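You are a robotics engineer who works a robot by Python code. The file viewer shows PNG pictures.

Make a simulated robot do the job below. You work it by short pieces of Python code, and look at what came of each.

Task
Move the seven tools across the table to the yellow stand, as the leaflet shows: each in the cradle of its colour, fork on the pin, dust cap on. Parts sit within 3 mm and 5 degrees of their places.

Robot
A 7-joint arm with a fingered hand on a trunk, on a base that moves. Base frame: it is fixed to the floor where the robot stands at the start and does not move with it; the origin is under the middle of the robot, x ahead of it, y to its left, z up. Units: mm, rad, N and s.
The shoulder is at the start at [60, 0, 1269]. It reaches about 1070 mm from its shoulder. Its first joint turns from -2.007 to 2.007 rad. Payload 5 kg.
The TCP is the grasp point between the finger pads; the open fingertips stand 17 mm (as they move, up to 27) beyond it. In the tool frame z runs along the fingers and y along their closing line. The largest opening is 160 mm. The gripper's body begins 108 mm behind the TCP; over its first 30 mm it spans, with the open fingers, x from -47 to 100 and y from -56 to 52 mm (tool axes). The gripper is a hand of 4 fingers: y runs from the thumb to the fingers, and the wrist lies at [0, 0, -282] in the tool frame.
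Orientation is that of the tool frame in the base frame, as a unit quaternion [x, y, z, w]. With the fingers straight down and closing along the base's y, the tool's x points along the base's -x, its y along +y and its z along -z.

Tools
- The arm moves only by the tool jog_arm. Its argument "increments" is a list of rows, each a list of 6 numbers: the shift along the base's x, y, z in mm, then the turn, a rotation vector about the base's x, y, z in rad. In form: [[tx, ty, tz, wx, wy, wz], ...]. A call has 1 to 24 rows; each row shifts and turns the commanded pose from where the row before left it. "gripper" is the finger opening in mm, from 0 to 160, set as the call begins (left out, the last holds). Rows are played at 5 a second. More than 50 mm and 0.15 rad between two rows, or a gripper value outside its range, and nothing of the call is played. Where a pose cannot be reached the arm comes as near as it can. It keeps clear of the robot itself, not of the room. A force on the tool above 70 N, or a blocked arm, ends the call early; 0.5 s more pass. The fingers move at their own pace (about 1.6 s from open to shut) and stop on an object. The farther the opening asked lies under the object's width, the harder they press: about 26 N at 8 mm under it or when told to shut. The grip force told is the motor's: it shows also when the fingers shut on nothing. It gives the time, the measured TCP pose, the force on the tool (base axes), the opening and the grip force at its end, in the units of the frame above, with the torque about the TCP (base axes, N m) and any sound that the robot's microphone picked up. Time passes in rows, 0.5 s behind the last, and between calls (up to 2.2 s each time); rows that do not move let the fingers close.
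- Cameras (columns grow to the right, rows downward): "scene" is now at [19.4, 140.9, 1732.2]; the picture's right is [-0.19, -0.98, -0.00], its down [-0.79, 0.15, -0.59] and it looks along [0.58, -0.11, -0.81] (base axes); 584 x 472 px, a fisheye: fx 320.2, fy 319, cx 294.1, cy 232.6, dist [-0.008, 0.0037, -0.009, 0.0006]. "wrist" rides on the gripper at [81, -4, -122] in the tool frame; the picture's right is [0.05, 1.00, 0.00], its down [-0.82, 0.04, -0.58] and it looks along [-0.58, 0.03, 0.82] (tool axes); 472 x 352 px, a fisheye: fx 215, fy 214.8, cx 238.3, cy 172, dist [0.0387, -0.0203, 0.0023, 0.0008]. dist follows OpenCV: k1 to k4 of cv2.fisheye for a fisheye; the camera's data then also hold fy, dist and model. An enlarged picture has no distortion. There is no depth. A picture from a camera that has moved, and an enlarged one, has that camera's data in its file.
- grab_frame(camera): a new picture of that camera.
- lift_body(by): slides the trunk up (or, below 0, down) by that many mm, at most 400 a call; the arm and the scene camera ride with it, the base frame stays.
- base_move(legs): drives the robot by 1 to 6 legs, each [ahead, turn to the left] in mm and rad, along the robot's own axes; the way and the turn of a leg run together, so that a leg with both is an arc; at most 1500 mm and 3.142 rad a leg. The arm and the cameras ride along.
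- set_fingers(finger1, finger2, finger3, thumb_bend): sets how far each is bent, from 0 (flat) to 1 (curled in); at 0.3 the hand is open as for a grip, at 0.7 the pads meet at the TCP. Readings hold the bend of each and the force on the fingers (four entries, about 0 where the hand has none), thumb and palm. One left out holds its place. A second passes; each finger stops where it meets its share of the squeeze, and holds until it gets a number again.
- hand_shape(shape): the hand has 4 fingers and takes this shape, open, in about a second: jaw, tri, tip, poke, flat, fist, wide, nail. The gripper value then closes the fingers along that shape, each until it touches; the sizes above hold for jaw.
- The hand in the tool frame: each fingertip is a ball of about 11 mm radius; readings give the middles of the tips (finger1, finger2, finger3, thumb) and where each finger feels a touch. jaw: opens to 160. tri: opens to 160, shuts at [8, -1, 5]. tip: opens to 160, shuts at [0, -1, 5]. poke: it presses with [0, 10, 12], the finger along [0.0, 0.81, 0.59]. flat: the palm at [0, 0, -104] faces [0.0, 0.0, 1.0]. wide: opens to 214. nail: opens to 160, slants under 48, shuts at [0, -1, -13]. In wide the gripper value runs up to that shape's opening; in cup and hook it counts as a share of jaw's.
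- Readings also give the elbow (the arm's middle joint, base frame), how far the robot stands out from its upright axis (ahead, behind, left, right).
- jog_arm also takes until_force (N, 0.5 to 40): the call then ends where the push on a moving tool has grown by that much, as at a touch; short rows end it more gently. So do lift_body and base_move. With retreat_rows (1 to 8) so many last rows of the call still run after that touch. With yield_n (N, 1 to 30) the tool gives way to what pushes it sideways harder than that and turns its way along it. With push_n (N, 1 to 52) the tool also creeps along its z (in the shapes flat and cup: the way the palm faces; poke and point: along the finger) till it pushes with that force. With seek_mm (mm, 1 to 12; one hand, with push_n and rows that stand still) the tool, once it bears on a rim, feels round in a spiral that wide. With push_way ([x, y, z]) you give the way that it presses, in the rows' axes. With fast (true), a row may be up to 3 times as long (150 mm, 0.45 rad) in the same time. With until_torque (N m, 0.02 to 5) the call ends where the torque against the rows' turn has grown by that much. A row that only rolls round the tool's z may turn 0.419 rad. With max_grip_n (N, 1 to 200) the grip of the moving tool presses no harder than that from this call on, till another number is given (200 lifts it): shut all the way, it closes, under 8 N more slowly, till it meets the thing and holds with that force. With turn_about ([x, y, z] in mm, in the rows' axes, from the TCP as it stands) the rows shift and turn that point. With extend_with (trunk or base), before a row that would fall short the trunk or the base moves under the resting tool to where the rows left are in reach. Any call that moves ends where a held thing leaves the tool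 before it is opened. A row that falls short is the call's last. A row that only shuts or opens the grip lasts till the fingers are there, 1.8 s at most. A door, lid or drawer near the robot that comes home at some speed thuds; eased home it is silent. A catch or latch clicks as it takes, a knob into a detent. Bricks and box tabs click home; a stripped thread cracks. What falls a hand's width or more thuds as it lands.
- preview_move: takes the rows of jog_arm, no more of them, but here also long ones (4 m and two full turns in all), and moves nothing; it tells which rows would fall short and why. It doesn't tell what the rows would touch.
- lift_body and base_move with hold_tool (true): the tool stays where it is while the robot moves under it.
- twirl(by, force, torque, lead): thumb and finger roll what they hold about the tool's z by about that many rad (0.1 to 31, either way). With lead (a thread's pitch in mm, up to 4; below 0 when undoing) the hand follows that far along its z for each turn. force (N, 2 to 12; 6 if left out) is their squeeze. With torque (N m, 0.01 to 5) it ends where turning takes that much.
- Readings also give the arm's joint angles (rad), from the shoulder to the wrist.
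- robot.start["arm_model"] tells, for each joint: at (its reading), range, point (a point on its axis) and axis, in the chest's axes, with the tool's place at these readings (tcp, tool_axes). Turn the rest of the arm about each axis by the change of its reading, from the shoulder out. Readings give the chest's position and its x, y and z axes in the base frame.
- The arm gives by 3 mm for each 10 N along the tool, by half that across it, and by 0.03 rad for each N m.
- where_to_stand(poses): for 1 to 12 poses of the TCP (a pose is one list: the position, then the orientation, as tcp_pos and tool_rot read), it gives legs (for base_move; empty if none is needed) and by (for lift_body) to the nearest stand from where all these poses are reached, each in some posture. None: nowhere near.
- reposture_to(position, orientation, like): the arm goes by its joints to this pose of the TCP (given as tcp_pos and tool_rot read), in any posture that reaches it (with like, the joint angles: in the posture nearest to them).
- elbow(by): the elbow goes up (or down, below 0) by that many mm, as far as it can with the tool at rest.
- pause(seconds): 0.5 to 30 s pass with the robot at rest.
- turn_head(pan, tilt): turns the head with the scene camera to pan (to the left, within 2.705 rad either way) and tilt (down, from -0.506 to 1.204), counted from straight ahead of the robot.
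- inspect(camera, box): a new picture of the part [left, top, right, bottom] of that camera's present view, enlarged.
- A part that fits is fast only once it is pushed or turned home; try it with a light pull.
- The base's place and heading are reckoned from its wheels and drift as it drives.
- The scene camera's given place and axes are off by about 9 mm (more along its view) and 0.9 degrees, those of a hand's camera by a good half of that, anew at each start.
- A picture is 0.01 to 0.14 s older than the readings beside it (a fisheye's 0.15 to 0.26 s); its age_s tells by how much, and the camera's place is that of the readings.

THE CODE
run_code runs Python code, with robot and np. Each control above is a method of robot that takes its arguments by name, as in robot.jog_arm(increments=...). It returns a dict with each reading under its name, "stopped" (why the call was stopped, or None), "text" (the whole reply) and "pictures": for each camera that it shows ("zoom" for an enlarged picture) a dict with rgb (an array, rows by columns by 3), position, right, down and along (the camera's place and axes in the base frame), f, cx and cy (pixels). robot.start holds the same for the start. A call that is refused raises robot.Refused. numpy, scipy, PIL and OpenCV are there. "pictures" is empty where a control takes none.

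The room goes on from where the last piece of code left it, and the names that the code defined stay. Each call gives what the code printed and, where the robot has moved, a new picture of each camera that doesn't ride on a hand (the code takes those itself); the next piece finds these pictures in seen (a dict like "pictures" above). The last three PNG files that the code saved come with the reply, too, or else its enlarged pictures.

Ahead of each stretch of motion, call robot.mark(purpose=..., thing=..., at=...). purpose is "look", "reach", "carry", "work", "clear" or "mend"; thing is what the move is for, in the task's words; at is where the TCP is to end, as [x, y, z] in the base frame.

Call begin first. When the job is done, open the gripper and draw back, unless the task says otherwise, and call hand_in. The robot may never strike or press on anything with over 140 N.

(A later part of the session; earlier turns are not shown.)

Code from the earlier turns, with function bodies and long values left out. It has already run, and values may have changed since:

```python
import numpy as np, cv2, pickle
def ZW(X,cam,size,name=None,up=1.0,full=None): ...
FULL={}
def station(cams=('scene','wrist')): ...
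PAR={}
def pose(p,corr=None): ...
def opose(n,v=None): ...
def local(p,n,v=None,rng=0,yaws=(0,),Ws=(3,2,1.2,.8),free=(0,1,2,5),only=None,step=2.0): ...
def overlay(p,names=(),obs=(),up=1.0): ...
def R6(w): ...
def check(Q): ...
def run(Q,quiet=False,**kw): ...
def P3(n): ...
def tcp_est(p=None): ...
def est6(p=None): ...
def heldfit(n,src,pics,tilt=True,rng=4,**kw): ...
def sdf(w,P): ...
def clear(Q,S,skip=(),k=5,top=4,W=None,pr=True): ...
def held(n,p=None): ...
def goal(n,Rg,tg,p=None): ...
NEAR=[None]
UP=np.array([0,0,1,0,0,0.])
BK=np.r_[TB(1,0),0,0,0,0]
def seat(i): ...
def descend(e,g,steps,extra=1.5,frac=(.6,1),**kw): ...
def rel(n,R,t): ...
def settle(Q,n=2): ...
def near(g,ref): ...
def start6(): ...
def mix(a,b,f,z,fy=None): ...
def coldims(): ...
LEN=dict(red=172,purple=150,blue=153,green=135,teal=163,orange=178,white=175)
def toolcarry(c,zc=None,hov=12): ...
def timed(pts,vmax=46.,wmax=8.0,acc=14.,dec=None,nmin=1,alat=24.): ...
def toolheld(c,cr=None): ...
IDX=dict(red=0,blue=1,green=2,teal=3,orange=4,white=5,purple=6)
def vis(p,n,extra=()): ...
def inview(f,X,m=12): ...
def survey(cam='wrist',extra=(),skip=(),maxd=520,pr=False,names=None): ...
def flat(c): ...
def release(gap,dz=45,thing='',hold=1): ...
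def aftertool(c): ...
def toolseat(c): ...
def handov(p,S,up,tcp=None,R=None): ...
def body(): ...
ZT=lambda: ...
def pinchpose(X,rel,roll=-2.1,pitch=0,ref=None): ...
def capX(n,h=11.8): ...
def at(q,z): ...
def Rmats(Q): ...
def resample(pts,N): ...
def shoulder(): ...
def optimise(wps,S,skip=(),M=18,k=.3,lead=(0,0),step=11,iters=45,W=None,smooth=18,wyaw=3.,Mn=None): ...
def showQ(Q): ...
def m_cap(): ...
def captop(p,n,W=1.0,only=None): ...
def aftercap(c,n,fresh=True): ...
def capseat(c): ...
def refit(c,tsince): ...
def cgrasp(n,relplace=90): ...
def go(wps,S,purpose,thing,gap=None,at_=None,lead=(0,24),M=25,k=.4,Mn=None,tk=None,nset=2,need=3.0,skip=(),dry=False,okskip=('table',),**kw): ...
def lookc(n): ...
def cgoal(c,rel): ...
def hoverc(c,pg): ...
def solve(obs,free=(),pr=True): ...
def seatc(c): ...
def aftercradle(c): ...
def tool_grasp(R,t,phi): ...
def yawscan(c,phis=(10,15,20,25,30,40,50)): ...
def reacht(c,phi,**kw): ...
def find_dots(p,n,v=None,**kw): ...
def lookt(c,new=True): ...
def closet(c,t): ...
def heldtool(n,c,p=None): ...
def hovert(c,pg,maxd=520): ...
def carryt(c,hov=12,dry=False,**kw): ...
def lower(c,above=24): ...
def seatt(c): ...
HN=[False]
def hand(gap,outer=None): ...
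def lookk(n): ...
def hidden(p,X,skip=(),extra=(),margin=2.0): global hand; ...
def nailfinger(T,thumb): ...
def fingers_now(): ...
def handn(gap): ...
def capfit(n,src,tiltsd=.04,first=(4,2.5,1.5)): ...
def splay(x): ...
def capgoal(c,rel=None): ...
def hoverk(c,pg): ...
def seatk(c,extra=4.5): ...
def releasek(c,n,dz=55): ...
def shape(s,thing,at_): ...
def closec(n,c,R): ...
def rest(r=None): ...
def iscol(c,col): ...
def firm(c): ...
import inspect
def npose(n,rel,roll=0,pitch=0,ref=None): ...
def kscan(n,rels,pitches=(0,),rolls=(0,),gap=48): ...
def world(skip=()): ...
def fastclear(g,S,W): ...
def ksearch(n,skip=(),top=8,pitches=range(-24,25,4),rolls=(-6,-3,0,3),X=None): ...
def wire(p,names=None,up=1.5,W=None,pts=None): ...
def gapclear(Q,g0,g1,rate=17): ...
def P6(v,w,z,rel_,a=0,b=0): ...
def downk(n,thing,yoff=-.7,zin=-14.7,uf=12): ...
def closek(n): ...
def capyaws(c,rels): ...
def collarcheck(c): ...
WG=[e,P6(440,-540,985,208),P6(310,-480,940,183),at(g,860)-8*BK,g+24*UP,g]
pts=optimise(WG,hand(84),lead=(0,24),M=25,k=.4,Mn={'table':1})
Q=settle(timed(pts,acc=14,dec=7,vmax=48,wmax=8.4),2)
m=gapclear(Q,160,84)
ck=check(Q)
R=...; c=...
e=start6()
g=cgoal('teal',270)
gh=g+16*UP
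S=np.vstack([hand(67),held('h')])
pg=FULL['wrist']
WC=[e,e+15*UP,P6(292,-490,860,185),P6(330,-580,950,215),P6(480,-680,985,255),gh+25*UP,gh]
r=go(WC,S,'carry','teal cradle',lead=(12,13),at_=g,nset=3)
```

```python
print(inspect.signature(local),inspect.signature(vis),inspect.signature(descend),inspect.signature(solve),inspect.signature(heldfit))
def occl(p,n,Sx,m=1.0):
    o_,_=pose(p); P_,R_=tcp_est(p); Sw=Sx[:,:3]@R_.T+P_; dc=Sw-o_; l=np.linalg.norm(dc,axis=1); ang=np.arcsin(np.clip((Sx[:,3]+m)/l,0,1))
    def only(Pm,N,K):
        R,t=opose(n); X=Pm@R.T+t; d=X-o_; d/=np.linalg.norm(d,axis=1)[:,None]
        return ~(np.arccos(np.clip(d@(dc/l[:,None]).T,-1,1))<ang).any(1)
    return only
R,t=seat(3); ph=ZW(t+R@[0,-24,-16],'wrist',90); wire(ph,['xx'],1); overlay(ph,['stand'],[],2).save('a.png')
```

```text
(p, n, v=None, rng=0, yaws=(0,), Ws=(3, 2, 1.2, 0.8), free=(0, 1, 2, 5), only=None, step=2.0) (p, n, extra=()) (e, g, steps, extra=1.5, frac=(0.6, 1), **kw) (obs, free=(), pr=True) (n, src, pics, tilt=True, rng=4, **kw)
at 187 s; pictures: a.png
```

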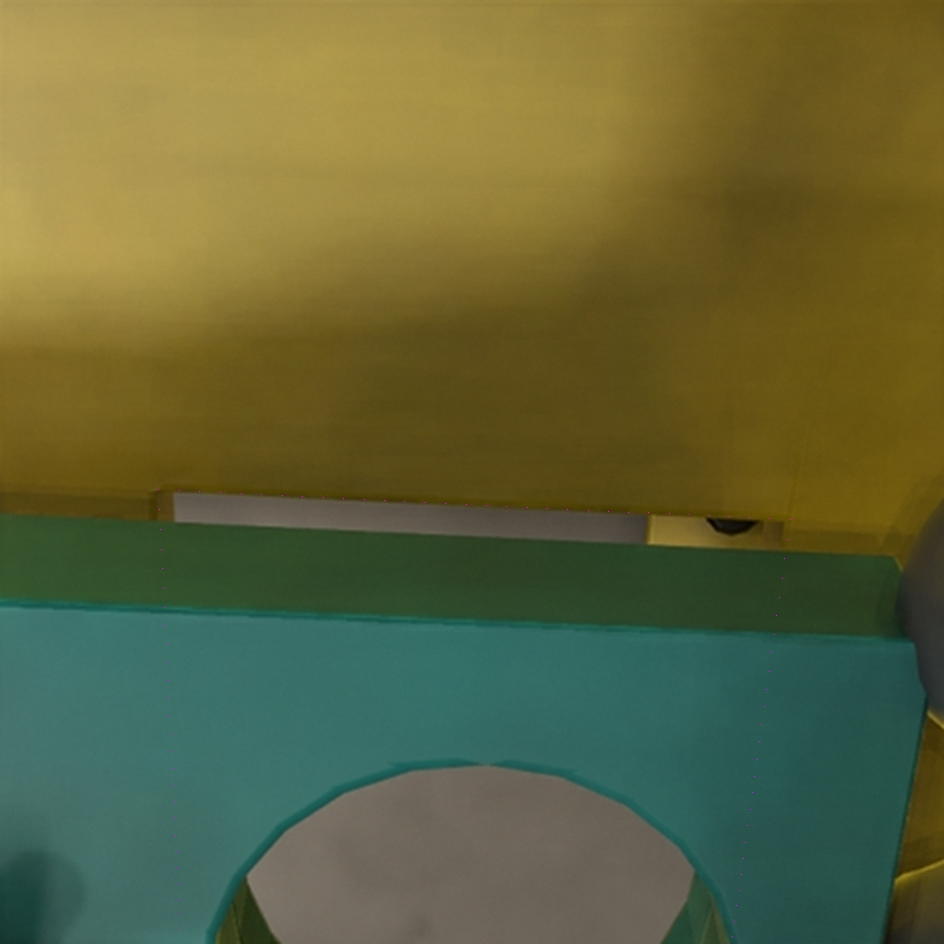

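```python
def seatc(c,bias=.45):
    g=goal('h',*seat(IDX[c])); e=est6(); g[4:]=(g[4:]+e[4:])/2; g[:2]-=R6(e).apply([bias,0,0])[:2]
    r=descend(e,g,[1.5,3,3,3,2.5,2,1.5,1.2],extra=1.5,until_force=7); print(r['finger forces'],'target z',g[2].round(1),'est z',est6()[2].round(1)); return r,g
r,g=seatc('teal')
station(); ZW(est6()[:3],'wrist',170,'a.png',1.4); print(est6()-g)
```

```text
t 188.4 tcp [707.9, -517.5, 919.7] yaw -74.72 tilt [ 0.25 -0.05] F [-0.1, 0.3, 0.9] T [0.03, -0.06, 0.01] gap 66.7 grip 17.2 | stopped: None
   extra {'touch': [[29.4, 34.9, 6.4], [-0.3, 35.3, 6.1], [-29.1, 36.1, 7.7], [-0.8, -36.7, 4.1]], "joints allow a turn about the tool's z of": [4.887, -2.443]}
   rows 8 err [-0.93 -0.82  2.78  0.13 -0.09 -0.01]
[6.6, 6.2, 6.3, 0.0, 18.5, 0.0] target z 918.4 est z 934.0
[-1.23  0.55 -0.31  0.   -0.09  0.05]
at 188 s; pictures: scene, a.png
```

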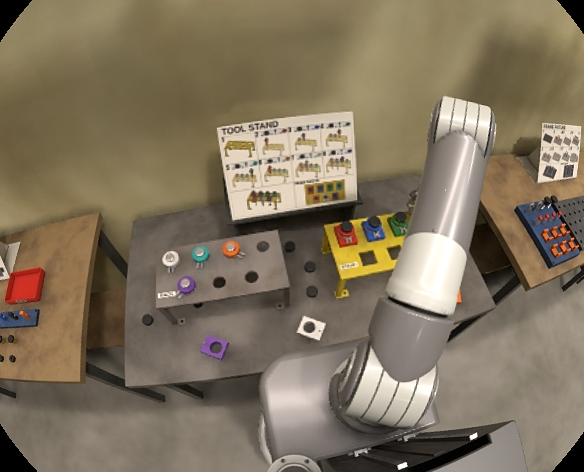

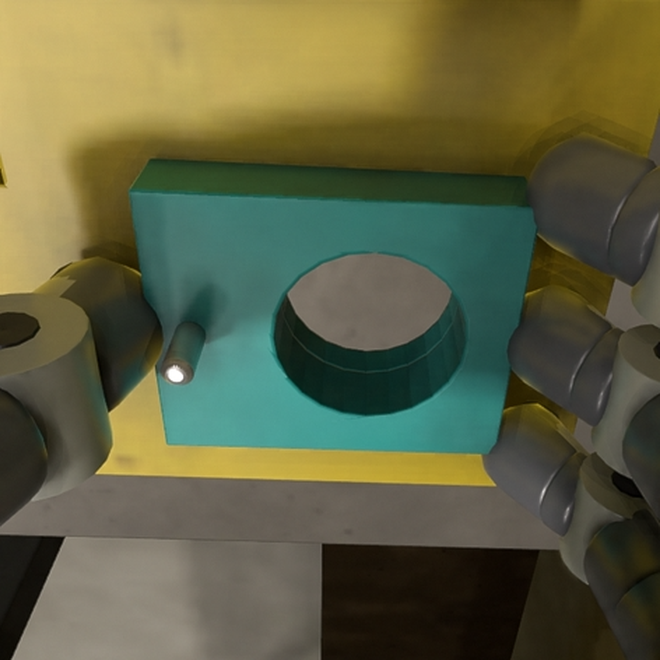

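```python
release(80,55,'teal cradle'); aftercradle('teal'); yawscan('teal'); print(LEN)
```

```text
t 190.9 tcp [708.4, -516.9, 974.1] yaw -74.72 tilt [ 0.25 -0.05] F [-0.2, -0.7, 0.0] T [-0.02, -0.02, -0.03] gap 80.1 grip 0.1 | stopped: None
   extra {"joints allow a turn about the tool's z of": [5.236, -2.443]}
   rows 7 err [ 0.71 -0.36  0.51  0.09  0.   -0.04]
st_wrist_190.9 [-0.43 -0.02 -1.58  0.07  0.1  -0.13] +- [0.1  0.09 0.07 0.02 0.02 0.01]
    [('c_orange', 102, 0.06), ('k_G', 46, 0.03), ('stand', 126, 0.15), ('stand', 31, 0.04), ('c_teal', 158, 0.07)]
c_teal off [ 0.01 -0.36  0.11] rot [-0.04 -0.01 -0.01]
c_teal off [ 0.01 -0.33  0.03] rot [ 0. -0. -0.]
10 181 t_white 6.1 k_G 8.7
15 186 t_white 6.6 k_G 11.2
20 191 t_orange 6.4 t_green 13.2
25 196 t_orange 3.5 t_green 15.5
30 201 t_orange 1.3 t_green 18.3
40 211 t_orange -0.7 c_green 24.1
50 221 t_orange 1.5 c_green 29.0
{'red': 172, 'purple': 150, 'blue': 153, 'green': 135, 'teal': 163, 'orange': 178, 'white': 175}
at 191 s; pictures: scene, a.png
```

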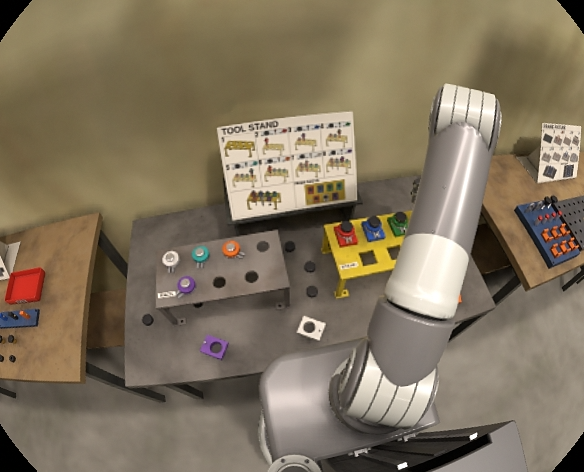

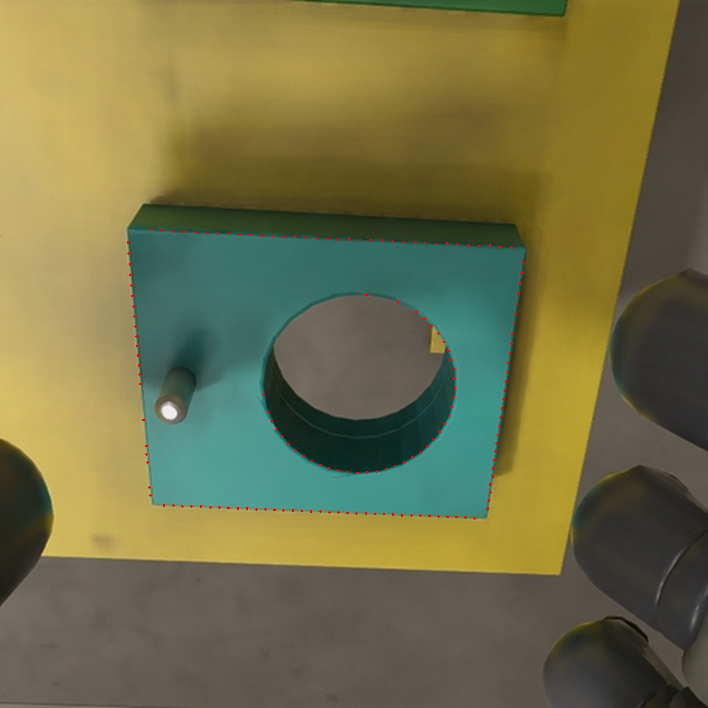

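```python
t=reacht('teal',16,tk=dict(acc=15,dec=8))
```

```text
23 rows [[550, -683, 974, 270], [550, -676, 975, 269], [552, -654, 978, 267], [554, -619, 984, 263], [556, -572, 989, 258], [557, -525, 993, 252], [557, -478, 994, 247], [556, -431, 995, 242], [556, -383, 996, 236], [555, -336, 996, 231], [554, -289, 997, 226], [553, -242, 997, 220], [553, -194, 997, 215], [552, -147, 998, 210], [551, -100, 998, 204], [550, -53, 998, 199], [550, -11, 996, 194], [550, 21, 989, 190], [550, 40, 972, 188], [551, 43, 953, 187], [551, 45, 941, 187], [551, 44, 937, 187], [551, 44, 937, 187], [551, 44, 937, 187]]
  clear: [('t_white', (6.4, np.float64(21.0), [0, -52, -9])), ('t_teal', (6.6, np.float64(20.0), [0, 44, 6])), ('t_orange', (6.7, np.float64(21.0), [0, 53, -9])), ('k_G', (24.7, np.float64(4.4), [-30, 44, 6]))]
   every row is in reach
t 195.7 tcp [520.0, 185.9, 936.6] yaw -157.74 tilt [0.22 0.04] F [-0.1, 0.7, -0.1] T [-0.03, 0.01, -0.02] gap 66.2 grip 0.1 | stopped: None
   extra {'mean force': [0.34, 0.24, -0.08], "joints allow a turn about the tool's z of": [2.443, -5.236]}
   rows 23 err [-0.57 -0.48 -0.86 -0.06  0.04 -0.22]
Traceback (most recent call last):
  File "code127", line 1, in <module>
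    t=reacht('teal',16,tk=dict(acc=15,dec=8))
  File "code77", line 14, in reacht
    return lookt(c) if r else None
           ~~~~~^^^
  File "code78", line 14, in lookt
    p=ZW(P3('t_'+c),'wrist',130); ob=toolfit('h','t_'+c,p,c,tiltsd=.002); t,R=inhand('h'); print('tool in hand',t); overlay(p,[],ob,1.4).save('a.png'); return t
                                     ~~~~~~~^^^^^^^^^^^^^^^^^^^^^^^^^^^^
  File "code46", line 8, in toolfit
    mk=occl(p)(n)
       ~~~~^^^
TypeError: occl() missing 2 required positional arguments: 'n' and 'Sx'
at 196 s; pictures: scene, 752_zoom.png
```

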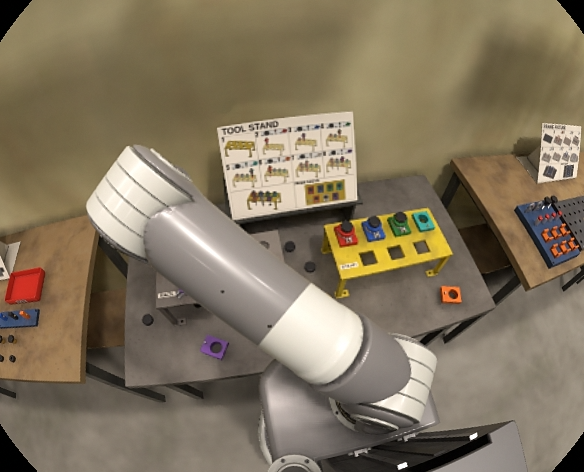

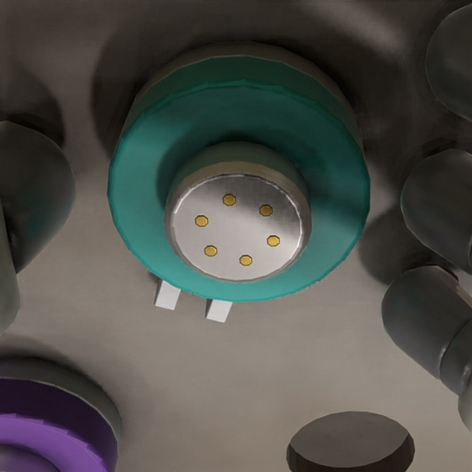

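```python
import linecache
srcs={k:''.join(v[2]) for k,v in linecache.cache.items() if k.startswith('code') and len(v)>2}
import ast
def getdef(k,nm):
    s=srcs[k]
    for nd in ast.parse(s).body:
        if isinstance(nd,ast.FunctionDef) and nd.name==nm: return ast.get_source_segment(s,nd)
occl2=occl
s_=getdef('code36','occl'); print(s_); exec(s_)
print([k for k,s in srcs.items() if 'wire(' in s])
def lastdef(nm):
    for k in sorted(srcs,key=lambda k:-int(k[4:])):
        try: d=getdef(k,nm)
        except SyntaxError: continue
        if d: return d
for nm in ['lookt','firm','lower','hovert','finger','aftercap','survey','start6','est6','run','optimise','descend']: print(lastdef(nm))
t=lookt('teal')
```

```text
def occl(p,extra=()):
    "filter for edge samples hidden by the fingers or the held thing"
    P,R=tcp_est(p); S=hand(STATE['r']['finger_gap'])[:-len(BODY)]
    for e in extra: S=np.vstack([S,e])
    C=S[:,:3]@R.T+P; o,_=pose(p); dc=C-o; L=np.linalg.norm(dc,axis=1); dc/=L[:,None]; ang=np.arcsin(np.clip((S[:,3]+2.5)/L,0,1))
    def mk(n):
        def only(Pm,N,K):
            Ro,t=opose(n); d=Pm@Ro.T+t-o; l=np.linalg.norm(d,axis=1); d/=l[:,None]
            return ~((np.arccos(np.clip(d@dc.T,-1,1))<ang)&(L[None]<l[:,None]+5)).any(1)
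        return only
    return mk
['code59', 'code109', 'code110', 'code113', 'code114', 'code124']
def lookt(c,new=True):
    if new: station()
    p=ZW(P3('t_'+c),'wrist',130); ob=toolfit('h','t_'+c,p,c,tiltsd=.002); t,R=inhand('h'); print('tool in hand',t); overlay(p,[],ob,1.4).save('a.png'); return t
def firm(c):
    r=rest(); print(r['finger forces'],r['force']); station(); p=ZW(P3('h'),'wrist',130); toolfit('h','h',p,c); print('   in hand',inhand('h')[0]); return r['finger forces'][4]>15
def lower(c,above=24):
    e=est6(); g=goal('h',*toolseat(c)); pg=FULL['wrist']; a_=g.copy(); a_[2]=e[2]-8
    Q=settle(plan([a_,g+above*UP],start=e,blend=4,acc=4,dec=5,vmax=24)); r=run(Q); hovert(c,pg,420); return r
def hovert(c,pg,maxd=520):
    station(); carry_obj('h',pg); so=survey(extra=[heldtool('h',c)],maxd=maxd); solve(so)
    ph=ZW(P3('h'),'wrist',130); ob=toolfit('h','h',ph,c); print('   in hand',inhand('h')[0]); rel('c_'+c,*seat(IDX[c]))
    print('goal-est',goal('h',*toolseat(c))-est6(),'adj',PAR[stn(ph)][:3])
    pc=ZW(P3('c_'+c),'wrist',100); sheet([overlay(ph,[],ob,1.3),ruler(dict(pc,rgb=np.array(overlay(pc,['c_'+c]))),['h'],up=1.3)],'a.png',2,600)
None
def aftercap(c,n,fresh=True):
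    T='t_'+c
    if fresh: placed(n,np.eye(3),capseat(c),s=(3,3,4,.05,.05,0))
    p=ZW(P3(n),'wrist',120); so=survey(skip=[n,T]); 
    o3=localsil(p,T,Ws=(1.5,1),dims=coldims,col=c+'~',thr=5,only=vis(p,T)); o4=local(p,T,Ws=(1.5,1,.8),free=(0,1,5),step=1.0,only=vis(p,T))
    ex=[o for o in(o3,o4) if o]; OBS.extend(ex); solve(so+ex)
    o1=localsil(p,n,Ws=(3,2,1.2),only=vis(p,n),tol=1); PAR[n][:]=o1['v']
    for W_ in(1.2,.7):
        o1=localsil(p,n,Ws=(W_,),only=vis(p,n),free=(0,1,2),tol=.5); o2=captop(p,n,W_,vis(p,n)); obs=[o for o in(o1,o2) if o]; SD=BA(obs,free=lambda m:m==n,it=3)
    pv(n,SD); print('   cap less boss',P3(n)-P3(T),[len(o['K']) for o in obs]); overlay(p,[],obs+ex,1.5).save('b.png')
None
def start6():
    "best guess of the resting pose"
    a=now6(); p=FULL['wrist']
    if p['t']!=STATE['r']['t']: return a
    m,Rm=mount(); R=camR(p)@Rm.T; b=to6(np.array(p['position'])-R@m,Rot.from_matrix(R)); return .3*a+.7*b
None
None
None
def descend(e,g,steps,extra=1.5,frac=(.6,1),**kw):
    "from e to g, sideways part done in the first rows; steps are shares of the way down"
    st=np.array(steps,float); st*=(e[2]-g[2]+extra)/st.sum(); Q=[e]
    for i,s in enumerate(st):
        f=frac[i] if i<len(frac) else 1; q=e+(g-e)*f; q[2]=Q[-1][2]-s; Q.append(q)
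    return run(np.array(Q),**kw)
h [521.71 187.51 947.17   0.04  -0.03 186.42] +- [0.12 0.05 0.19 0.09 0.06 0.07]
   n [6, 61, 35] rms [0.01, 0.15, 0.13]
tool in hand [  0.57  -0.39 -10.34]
at 196 s; pictures: a.png
```

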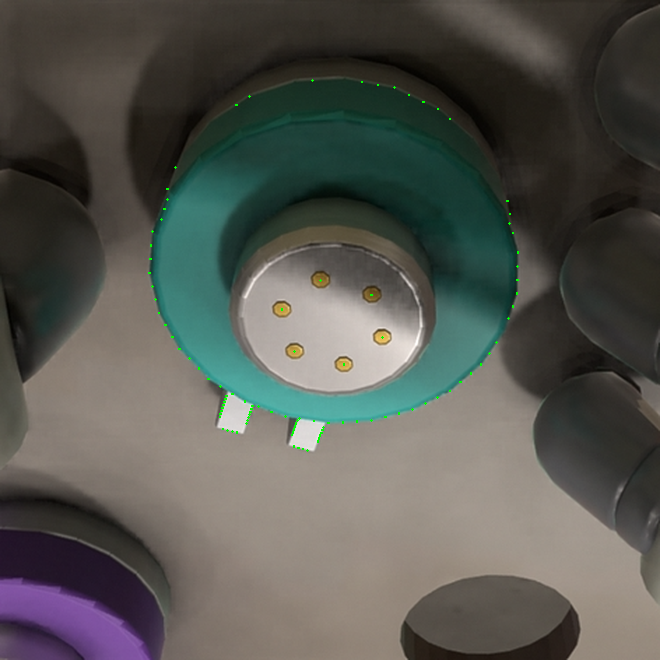

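```python
r=closet('teal',t)
if r['finger forces'][4]<15: firm('teal')
carryt('teal',dry=True)
```

```text
shift [0.66 0.7  0.64]
t 198.5 tcp [522.0, 186.3, 936.9] yaw -157.74 tilt [0.22 0.04] F [0.8, 0.4, 0.4] T [-0.05, -0.07, 0.0] gap 34.9 grip 25.8 | stopped: None
   extra {'mean force': [0.46, -0.26, 0.24], 'touch': [[23.7, 7.5, 6.8], [0.3, 25.0, 5.5], [-24.0, 12.8, 6.1], [-1.1, -26.3, 3.7]], "joints allow a turn about the tool's z of": [2.443, -5.236]}
   rows 12 err [-0.06 -1.34 -0.57 -0.13 -0.02  0.16]
[4.6, 0.7, 2.6, 0.0, 6.3, 0.0]
h [519.26 186.93 945.75  -0.02   0.17 188.22] +- [0.17 0.07 0.25 0.14 0.08 0.09]
   n [5, 31, 34] rms [0.01, 0.1, 0.13]
   in hand [-1.39 -0.94 -9.58]
[7.8, 4.7, 7.2, 0.0, 16.1, 0.0] [0.5, 1.5, -0.2]
h [519.54 186.05 946.67   0.24   0.07 188.35] +- [0.18 0.07 0.26 0.14 0.07 0.09]
   n [6, 30, 34] rms [0.02, 0.11, 0.13]
   in hand [ -1.81   0.08 -10.36]
29 rows [[552, 45, 937, 187], [552, 45, 940, 187], [552, 45, 950, 187], [552, 45, 968, 187], [552, 45, 992, 187], [552, 45, 1023, 187], [552, 45, 1060, 187], [552, 45, 1092, 187], [552, 31, 1113, 187], [552, 0, 1122, 188], [552, -38, 1126, 188], [552, -83, 1127, 188], [552, -129, 1128, 189], [553, -174, 1129, 189], [553, -220, 1129, 190], [553, -266, 1130, 190], [553, -311, 1130, 191], [553, -357, 1131, 191], [553, -403, 1132, 192], [553, -449, 1132, 192], [554, -494, 1132, 193], [554, -540, 1132, 193], [554, -586, 1130, 193], [555, -625, 1123, 194], [556, -652, 1108, 194], [557, -669, 1094, 194], [557, -679, 1085, 194], [557, -682, 1082, 194], [557, -682, 1082, 194], [557, -682, 1082, 194]]
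  clear: [('t_white', (12.7, np.float64(0.0), [0, -45, -13])), ('t_orange', (13.2, np.float64(0.0), [0, 50, -16])), ('t_purple', (49.7, np.float64(0.0), [-5, -48, -17])), ('rack leg', (87.7, np.float64(0.0), [5, -48, -17]))]
  clear: [('c_teal', (11.9, np.float64(20.0), [4, 10, 149])), ('k_G', (16.6, np.float64(16.2), [1, -14, 149])), ('rack', (22.4, np.float64(0.0), [-6, 11, 149])), ('t_orange', (24.2, np.float64(2.6), [-6, 11, 149]))]
every row is in reach
NOT RUN
at 199 s; pictures: scene, a.png
```

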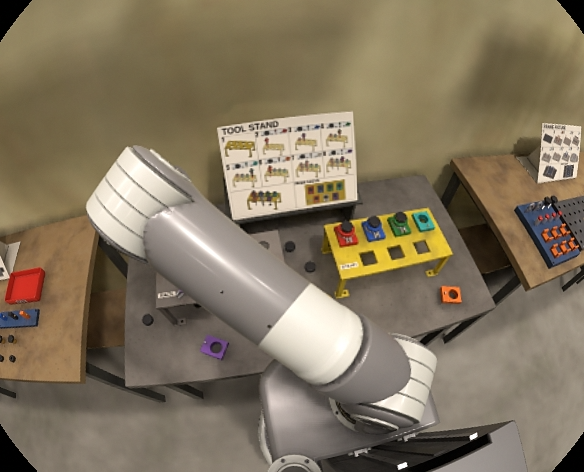

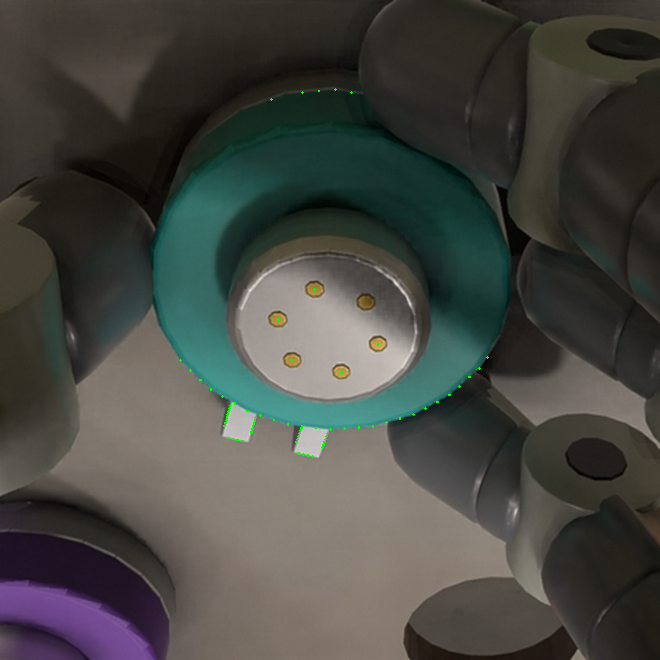

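```python
def carryt(c,hov=12,dry=False,vmax=46,acc=7,dec=9,wmax=8.4,topadd=18,via=None,**kw):
    e=start6(); NEAR[0]=e[3]-(np.degrees(PAR['h'][5])%360-195.5); g=goal('h',*toolseat(c)); NEAR[0]=None; g[4:]=0
    L=LEN[c]-29.3; gh=g+(L+hov)*UP; top=953+LEN[c]+topadd; S=np.vstack([hand(48,10),heldtool('h',c)]); pg=FULL['wrist']
    pts=optimise([at(e,e[2]+L+14),at(e,top)]+(via(e,gh,top) if via else [mix(e,gh,.9,top,1)])+[at(gh,gh[2]+15),gh],S,lead=(12,0),M=24,k=.5,Mn={'c_'+c:12})
    pts=np.r_[np.linspace(e,pts[0],30)[:-1],pts]; Q=timed(pts,acc=acc,dec=dec,vmax=vmax,wmax=wmax); Q=settle(Q,2); showQ(Q)
    i0=int(np.argmax(Q[:,2]>e[2]+L)); c1=clear(Q,hand(48,10),skip=['rack']); c2=clear(Q[i0:],heldtool('h',c)); ck=check(Q); print(ck)
    if dry or not ck.startswith('every') or min(c1[0][1][0],c2[0][1][0])<3 or len(Q)>25: print('NOT RUN'); return
    if vmax>50 or wmax>8.5: kw['fast']=True
    robot.mark(purpose='carry',thing=c+' tool',at=[float(x) for x in g[:3]]); r=run(Q,**kw); print(r['finger forces']); hovert(c,pg); return r
carryt('teal',vmax=72,acc=9,dec=12,dry=True)
```

```text
24 rows [[552, 45, 937, 187], [552, 45, 941, 187], [552, 45, 954, 187], [552, 45, 976, 187], [552, 45, 1007, 187], [552, 45, 1047, 187], [552, 45, 1084, 187], [552, 37, 1109, 187], [552, 9, 1121, 188], [552, -31, 1126, 188], [552, -79, 1129, 188], [552, -137, 1130, 189], [552, -203, 1132, 190], [552, -275, 1133, 190], [552, -346, 1135, 191], [553, -417, 1137, 192], [553, -489, 1138, 192], [553, -554, 1138, 193], [553, -607, 1134, 194], [554, -645, 1120, 194], [556, -667, 1100, 194], [557, -679, 1087, 194], [557, -682, 1082, 194], [557, -682, 1082, 194], [557, -682, 1082, 194]]
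  clear: [('t_white', (12.7, np.float64(0.0), [0, -45, -13])), ('t_orange', (13.2, np.float64(0.0), [0, 50, -16])), ('t_purple', (49.7, np.float64(0.0), [-5, -48, -17])), ('rack leg', (87.7, np.float64(0.0), [5, -48, -17]))]
  clear: [('c_teal', (11.9, np.float64(16.0), [4, 10, 149])), ('rack', (14.5, np.float64(0.0), [-6, 11, 149])), ('k_G', (21.2, np.float64(12.6), [1, -14, 149])), ('t_orange', (25.1, np.float64(2.8), [-6, 11, 149]))]
every row is in reach
NOT RUN
at 199 s; pictures: scene
```

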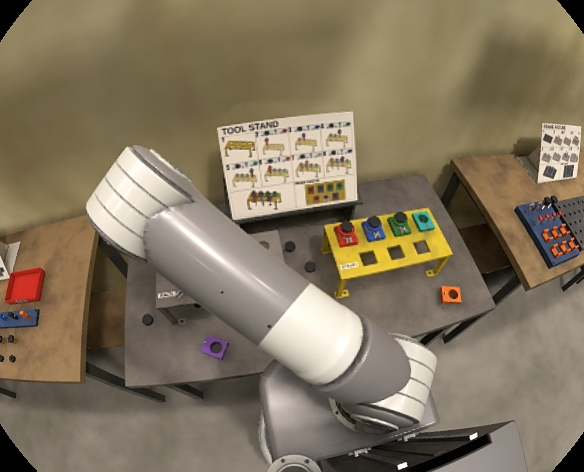

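```python
r=carryt('teal',vmax=72,acc=9,dec=12)
```

```text
24 rows [[552, 45, 937, 187], [552, 45, 941, 187], [552, 45, 954, 187], [552, 45, 976, 187], [552, 45, 1007, 187], [552, 45, 1047, 187], [552, 45, 1084, 187], [552, 37, 1109, 187], [552, 9, 1121, 188], [552, -31, 1126, 188], [552, -79, 1129, 188], [552, -137, 1130, 189], [552, -203, 1132, 190], [552, -275, 1133, 190], [552, -346, 1135, 191], [553, -417, 1137, 192], [553, -489, 1138, 192], [553, -554, 1138, 193], [553, -607, 1134, 194], [554, -645, 1120, 194], [556, -667, 1100, 194], [557, -679, 1087, 194], [557, -682, 1082, 194], [557, -682, 1082, 194], [557, -682, 1082, 194]]
  clear: [('t_white', (12.7, np.float64(0.0), [0, -45, -13])), ('t_orange', (13.2, np.float64(0.0), [0, 50, -16])), ('t_purple', (49.7, np.float64(0.0), [-5, -48, -17])), ('rack leg', (87.7, np.float64(0.0), [5, -48, -17]))]
  clear: [('c_teal', (11.9, np.float64(16.0), [4, 10, 149])), ('rack', (14.5, np.float64(0.0), [-6, 11, 149])), ('k_G', (21.2, np.float64(12.6), [1, -14, 149])), ('t_orange', (25.1, np.float64(2.8), [-6, 11, 149]))]
every row is in reach
t 203.8 tcp [716.9, -514.0, 1082.6] yaw -150.93 tilt [-0.31  0.28] F [0.9, -0.2, -4.1] T [0.01, 0.0, -0.03] gap 33.1 grip 25.6 | stopped: None
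   extra {'mean force': [0.54, -0.03, -4.67], 'touch': [[24.0, 8.4, 6.0], [-0.2, 25.9, 6.1], [-23.1, 13.4, 5.8], [-0.5, -24.5, 4.6]], "joints allow a turn about the tool's z of": [4.189, -3.491]}
   rows 24 err [ 1.08 -0.24  0.2  -0.41  0.28  0.31]
[10.6, 7.9, 10.1, 0.0, 22.3, 0.0]
st_wrist_203.8 [ 1.78  0.6  -0.41  0.08  0.23  0.06] +- [0.13 0.13 0.1  0.02 0.03 0.01]
    [('c_red', 61, 0.4), ('c_blue', 64, 0.13), ('c_teal', 85, 0.1), ('c_green', 82, 0.09), ('k_D', 73, 0.28), ('k_E', 73, 0.11), ('k_G', 60, 0.08), ('stand', 239, 0.1), ('stand', 30, 0.05), ('stand', 23, 0.24), ('stand', 30, 0.05)]
h [ 715.78 -515.2  1092.97    1.06    1.03  195.61] +- [0.21 0.12 0.33 0.14 0.09 0.09]
   n [5, 25, 34] rms [0.05, 0.12, 0.16]
   in hand [-1.62  0.52 -9.8 ]
c_teal off [ 0.03 -0.27 -0.07] rot [-0.    0.01  0.1 ]
goal-est [  -1.41    0.28 -146.01   -0.07   -1.06   -1.03] adj [ 1.78  0.6  -0.41]
at 204 s; pictures: scene, a.png
```

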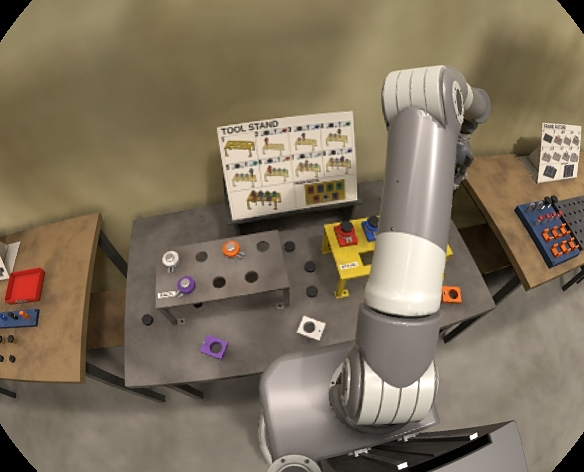

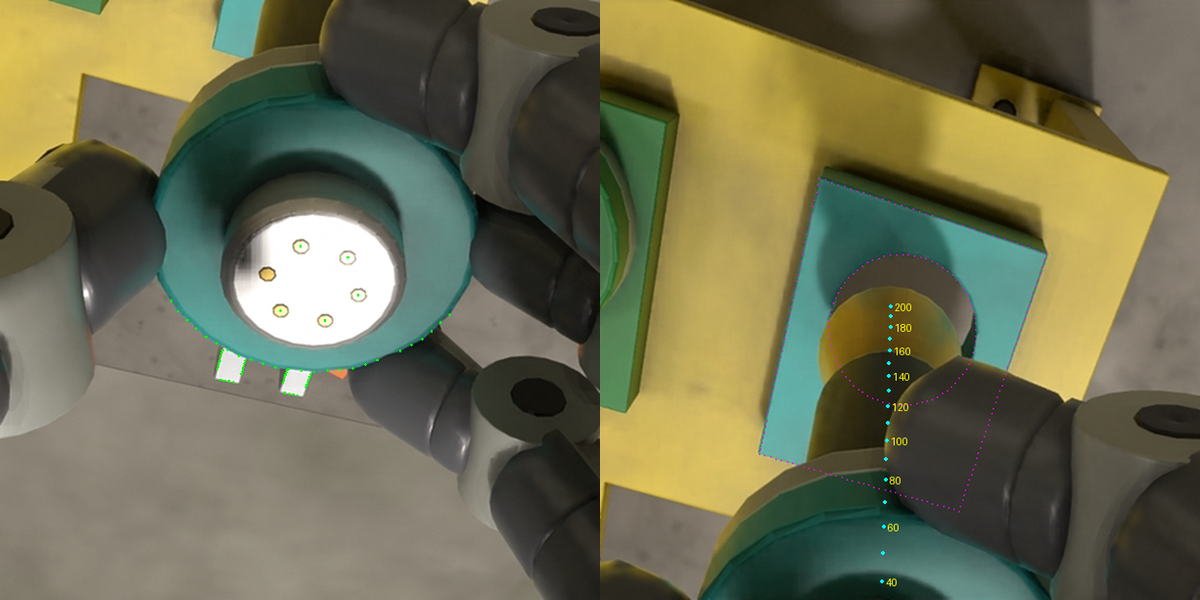

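```python
def alignt(c,dz=7):
    e=est6(); g=goal('h',*toolseat(c)); pg=FULL['wrist']; a_=at(g,e[2]-dz)
    r=run(settle(np.array([e,e+(a_-e)*.55,a_]),2)); hovert(c,pg,420); tipoff(c); return r
def tipoff(c):
    R,t=opose('h'); tip=t-R[:,2]*LEN[c]; print('tip less bore',(tip-P3('c_'+c)).round(2))
tipoff('teal'); r=alignt('teal')
```

```text
tip less bore [-1.35  2.54 12.36]
t 204.7 tcp [714.3, -513.4, 1075.9] yaw -151.04 tilt [ 0.64 -0.66] F [0.1, -0.3, -4.0] T [0.01, 0.03, -0.01] gap 33.1 grip 26.0 | stopped: None
   extra {'mean force': [0.03, 0.1, -4.3], 'touch': [[24.4, 7.9, 5.5], [-0.6, 26.2, 5.9], [-23.1, 13.3, 5.5], [0.1, -25.3, 3.9]], "joints allow a turn about the tool's z of": [4.189, -3.491]}
   rows 4 err [-1.13  0.22 -0.26 -0.17  0.06 -0.23]
st_wrist_204.7 [ 1.3  -0.44 -0.3   0.09  0.11 -0.09] +- [0.12 0.14 0.09 0.02 0.02 0.01]
    [('c_red', 57, 0.38), ('c_blue', 65, 0.12), ('c_teal', 82, 0.08), ('c_green', 83, 0.06), ('k_D', 56, 0.28), ('k_E', 74, 0.09), ('k_G', 59, 0.07), ('stand', 220, 0.1), ('stand', 29, 0.06), ('stand', 22, 0.22)]
h [ 713.82 -513.98 1085.89    0.09   -0.11  195.58] +- [0.2  0.11 0.32 0.13 0.08 0.08]
   n [6, 25, 34] rms [0.04, 0.12, 0.15]
   in hand [-1.56  0.51 -9.86]
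c_teal off [ 0.04 -0.25 -0.1 ] rot [-0.    0.01  0.14]
goal-est [   0.35   -0.78 -138.97    0.     -0.09    0.11] adj [ 1.3  -0.44 -0.3 ]
tip less bore [-0.06  1.02  5.27]
at 205 s; pictures: scene, a.png
```

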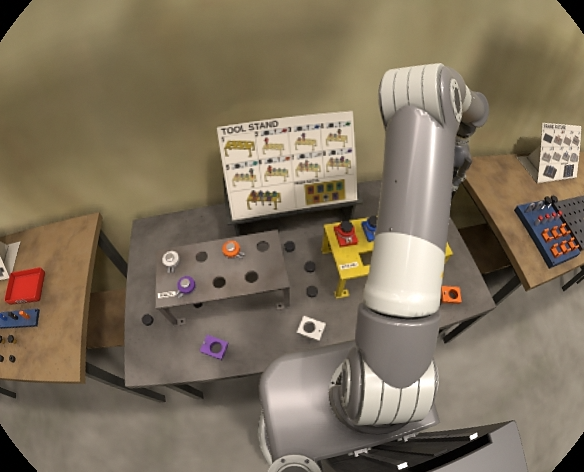

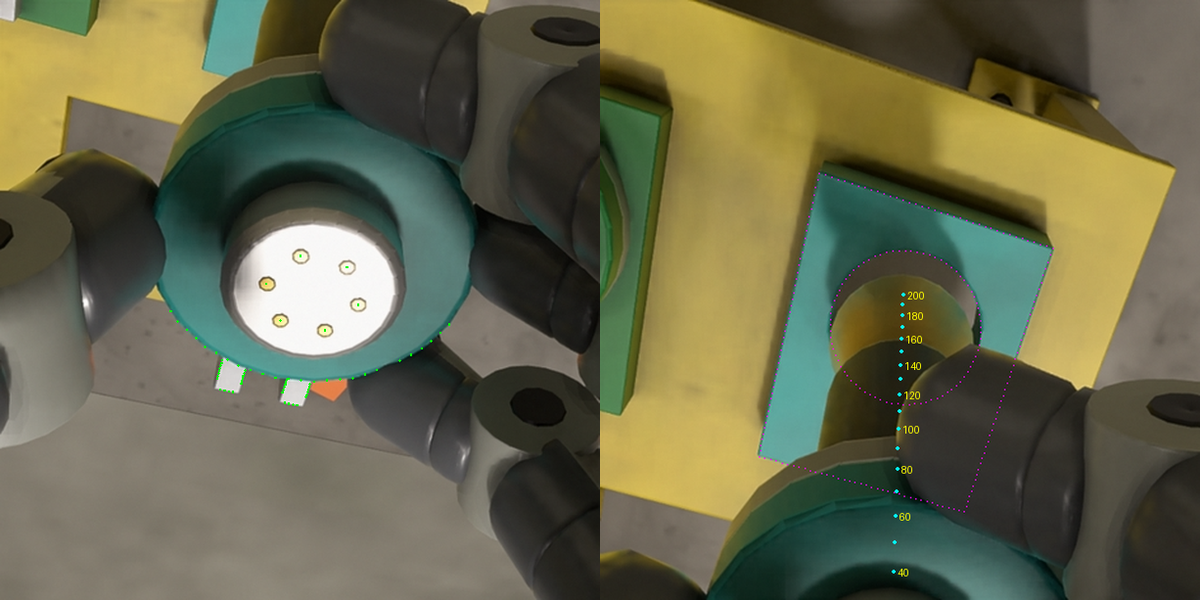

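```python
def lowerg(c,above=24,uf=8):
    e=est6(); g=goal('h',*toolseat(c)); g[4:]=(g[4:]+e[4:])/2; pg=FULL['wrist']; a_=at(g,e[2]-2.5); g2=g+above*UP; n=int(np.ceil((a_[2]-g2[2])/10))
    Q=np.r_[[e],np.linspace(a_,g2,n+1)]; r=run(settle(Q,2),until_force=uf); hovert(c,pg,420); return r
r=lowerg('teal')
```

```text
t 210.0 tcp [715.8, -515.1, 961.4] yaw -151.04 tilt [ 0.64 -0.66] F [0.6, -0.1, -3.9] T [0.01, -0.02, 0.03] gap 32.9 grip 26.3 | stopped: None
   extra {'mean force': [0.05, -0.38, -4.49], 'touch': [[24.9, 7.8, 7.1], [0.1, 25.5, 6.7], [-22.4, 13.8, 5.9], [0.4, -26.2, 4.6]], "joints allow a turn about the tool's z of": [3.665, -3.665]}
   rows 15 err [ 0.42 -1.44  0.35 -0.16  0.01 -0.17]
st_wrist_210.0 [ 0.91 -0.54  0.27  0.03 -0.01  0.05] +- [0.07 0.08 0.07 0.02 0.02 0.01]
    [('c_blue', 58, 0.23), ('c_green', 38, 0.08), ('k_E', 46, 0.24), ('k_G', 58, 0.1), ('stand', 157, 0.2), ('stand', 65, 0.17), ('stand', 13, 0.12), ('stand', 14, 0.08)]
h [ 714.19 -515.3   970.2     0.03    0.4   195.67] +- [0.23 0.14 0.37 0.14 0.09 0.1 ]
   n [4, 25, 28] rms [0.03, 0.13, 0.15]
   in hand [-1.68  0.58 -9.36]
c_teal off [ 0.04 -0.25 -0.1 ] rot [-0.    0.01  0.14]
goal-est [  0.06   0.55 -23.27  -0.09  -0.03  -0.4 ] adj [ 0.91 -0.54  0.27]
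at 210 s; pictures: scene, a.png
```

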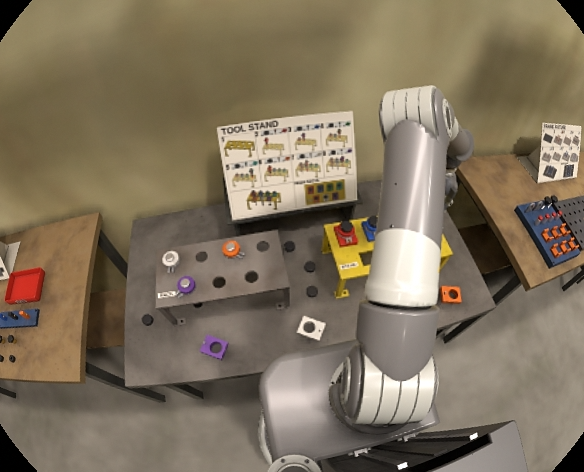

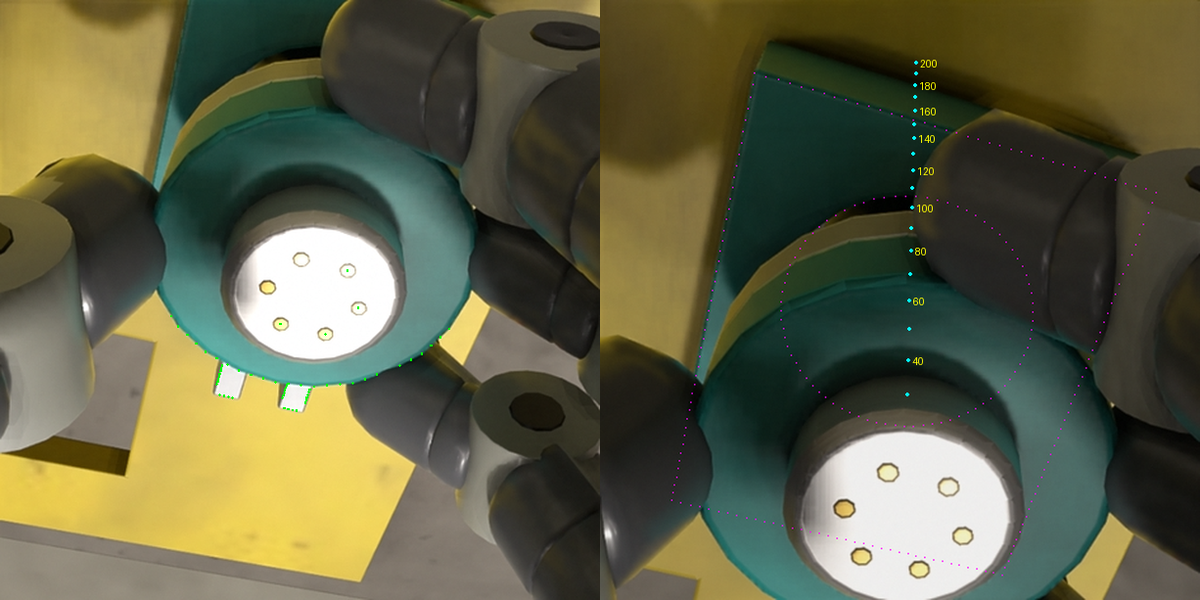

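```python
if seatt('teal'):
    release(62,45,'teal tool'); aftertool('teal')
```

```text
t 212.1 tcp [715.4, -513.4, 937.3] yaw -151.04 tilt [ 1.12 -0.66] F [-0.4, -0.3, -0.4] T [0.03, 0.05, 0.0] gap 32.9 grip 26.0 | stopped: None
   extra {'touch': [[23.8, 7.6, 6.8], [-0.2, 26.9, 6.5], [-23.0, 13.9, 5.2], [0.5, -24.7, 4.3]], "joints allow a turn about the tool's z of": [3.665, -3.665]}
   rows 9 err [-0.13  0.12  2.23 -0.14 -0.05 -0.35]
target z 937.6
seated True
t 214.5 tcp [715.4, -513.2, 979.1] yaw -151.04 tilt [ 1.12 -0.66] F [-0.3, 0.0, -0.1] T [0.05, -0.04, 0.01] gap 62.7 grip 0.1 | stopped: None
   extra {"joints allow a turn about the tool's z of": [3.84, -3.665]}
   rows 7 err [ 0.45 -0.02 -3.2  -0.12 -0.01 -0.08]
st_wrist_214.5 [-1.01 -0.59 -0.1   0.02 -0.02  0.  ] +- [0.07 0.07 0.07 0.02 0.02 0.01]
    [('t_teal', 6, 0.02), ('t_teal', 43, 0.15), ('t_teal', 28, 0.17), ('c_blue', 66, 0.19), ('c_teal', 54, 0.25), ('c_green', 44, 0.07), ('k_E', 63, 0.21), ('k_G', 62, 0.11), ('stand', 164, 0.28), ('stand', 87, 0.24), ('stand', 17, 0.1), ('stand', 15, 0.13)]
t_teal off [-0.58 -0.62  0.43] rot [-0.   -0.   -0.27]
c_teal off [ 0.06 -0.27 -0.18] rot [-0.01  0.03  0.14]
at 215 s; pictures: scene, b.png, a.png
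```

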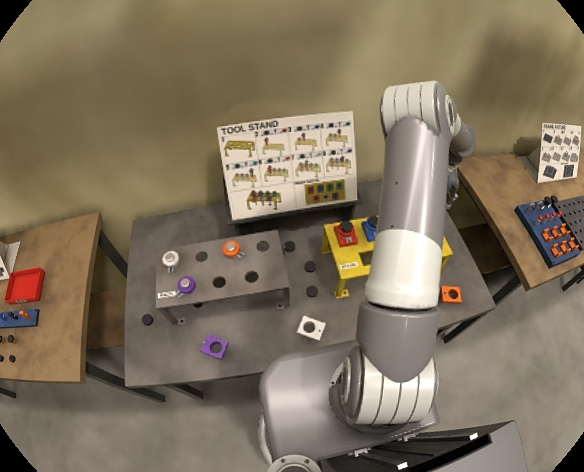

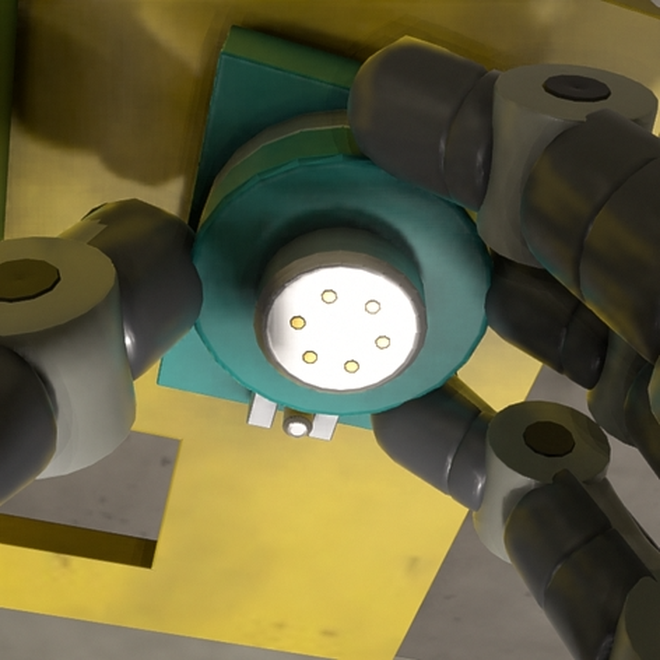

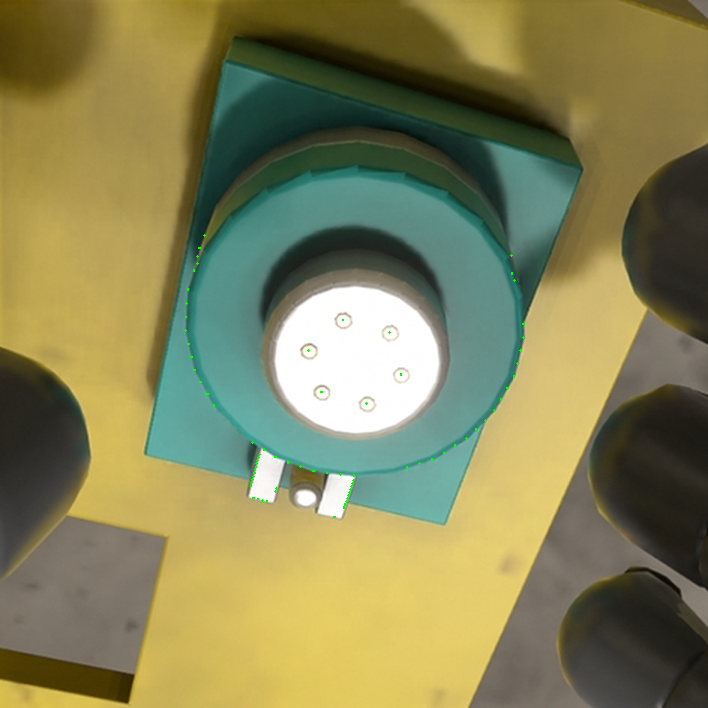

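```python
def ksearch(n,skip=(),top=6,pitches=range(-20,21,4),rolls=(-3.5,-1.5,.5),offs=(-3,0,3),rels=range(0,360,5),P=None,pr=True):
    S=handn(48); W=[w for w in world([n]+list(skip)) if w[0]!='table' and w[0] not in skip]; P0=P3(n); P=P0 if P is None else P
    W=[w for w in W if sdf(w,np.array([P,P+[0,0,150],P+[0,0,300]])).min()<200]; res=[]; nsp=2*len(splay(30))
    for r_ in rels:
        for pt in pitches:
            for ro in rolls:
                g0=npose(n,r_,ro,pt); g0[:3]+=P-P0; Xs=S[:nsp,:3]@R6(g0).as_matrix().T+g0[:3]; pen=(Xs[:,2]-S[:nsp,3]).min()-ZT()
                if pen<-15: continue
                for of in offs:
                    g=g0.copy(); g[:3]+=R6(g).apply([0,of,0]); b=fastclear(g,S,W); res.append((round(b[0],1),r_,pt,ro,of,b[1],round(float(pen),1),S[b[2],:3].round().tolist()))
                    if b[0]<-8: break
    res.sort(reverse=True); out=[]
    for r_ in res:
        if all(abs((r_[1]-o[1]+180)%360-180)>12 for o in out): out.append(r_)
    if pr: print(n); [print('  ',o) for o in out[:top]]
    return out
RB=ksearch('k_B'); RC=ksearch('k_C',['k_B'])
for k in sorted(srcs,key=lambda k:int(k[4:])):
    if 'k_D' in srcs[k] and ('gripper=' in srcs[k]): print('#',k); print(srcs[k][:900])
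```

```text
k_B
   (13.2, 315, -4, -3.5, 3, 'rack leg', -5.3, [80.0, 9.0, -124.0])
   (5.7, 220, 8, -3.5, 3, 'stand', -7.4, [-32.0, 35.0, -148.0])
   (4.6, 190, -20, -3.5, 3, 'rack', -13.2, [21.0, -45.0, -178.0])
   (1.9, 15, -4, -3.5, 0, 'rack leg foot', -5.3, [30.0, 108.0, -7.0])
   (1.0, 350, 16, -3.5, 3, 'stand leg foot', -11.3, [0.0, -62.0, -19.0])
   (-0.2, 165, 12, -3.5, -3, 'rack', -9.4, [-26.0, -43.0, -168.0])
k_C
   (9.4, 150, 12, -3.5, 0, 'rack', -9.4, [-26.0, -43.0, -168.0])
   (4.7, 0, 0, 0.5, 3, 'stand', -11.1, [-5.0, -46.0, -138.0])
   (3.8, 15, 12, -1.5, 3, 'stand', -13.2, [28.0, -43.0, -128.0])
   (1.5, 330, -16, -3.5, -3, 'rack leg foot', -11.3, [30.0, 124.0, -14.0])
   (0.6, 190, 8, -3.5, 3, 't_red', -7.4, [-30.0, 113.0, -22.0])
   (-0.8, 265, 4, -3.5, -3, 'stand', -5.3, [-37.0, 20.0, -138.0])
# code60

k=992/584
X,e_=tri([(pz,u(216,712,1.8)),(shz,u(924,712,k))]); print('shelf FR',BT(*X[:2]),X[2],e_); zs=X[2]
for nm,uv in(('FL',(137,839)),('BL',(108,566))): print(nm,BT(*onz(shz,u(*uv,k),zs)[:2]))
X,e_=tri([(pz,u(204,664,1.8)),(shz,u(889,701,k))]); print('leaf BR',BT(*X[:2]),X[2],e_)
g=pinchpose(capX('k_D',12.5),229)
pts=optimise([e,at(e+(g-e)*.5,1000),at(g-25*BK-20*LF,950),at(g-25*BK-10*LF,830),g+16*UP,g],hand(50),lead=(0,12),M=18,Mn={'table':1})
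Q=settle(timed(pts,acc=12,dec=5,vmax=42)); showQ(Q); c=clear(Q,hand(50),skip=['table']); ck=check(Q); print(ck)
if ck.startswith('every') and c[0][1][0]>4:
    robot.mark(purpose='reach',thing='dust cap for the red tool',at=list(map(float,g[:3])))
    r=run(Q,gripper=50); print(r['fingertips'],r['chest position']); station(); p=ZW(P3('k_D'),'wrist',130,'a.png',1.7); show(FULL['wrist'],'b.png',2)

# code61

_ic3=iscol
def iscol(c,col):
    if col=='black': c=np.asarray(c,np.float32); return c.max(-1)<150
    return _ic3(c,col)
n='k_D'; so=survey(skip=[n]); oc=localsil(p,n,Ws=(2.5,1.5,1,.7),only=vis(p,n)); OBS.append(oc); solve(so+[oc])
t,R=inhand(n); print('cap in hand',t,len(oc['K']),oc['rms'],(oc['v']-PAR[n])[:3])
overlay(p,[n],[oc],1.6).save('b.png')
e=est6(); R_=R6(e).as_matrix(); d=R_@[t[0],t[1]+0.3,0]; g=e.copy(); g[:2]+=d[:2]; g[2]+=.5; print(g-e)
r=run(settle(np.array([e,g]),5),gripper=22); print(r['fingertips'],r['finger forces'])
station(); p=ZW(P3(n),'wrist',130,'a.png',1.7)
at 215 s; pictures: none, as the robot has not moved
```

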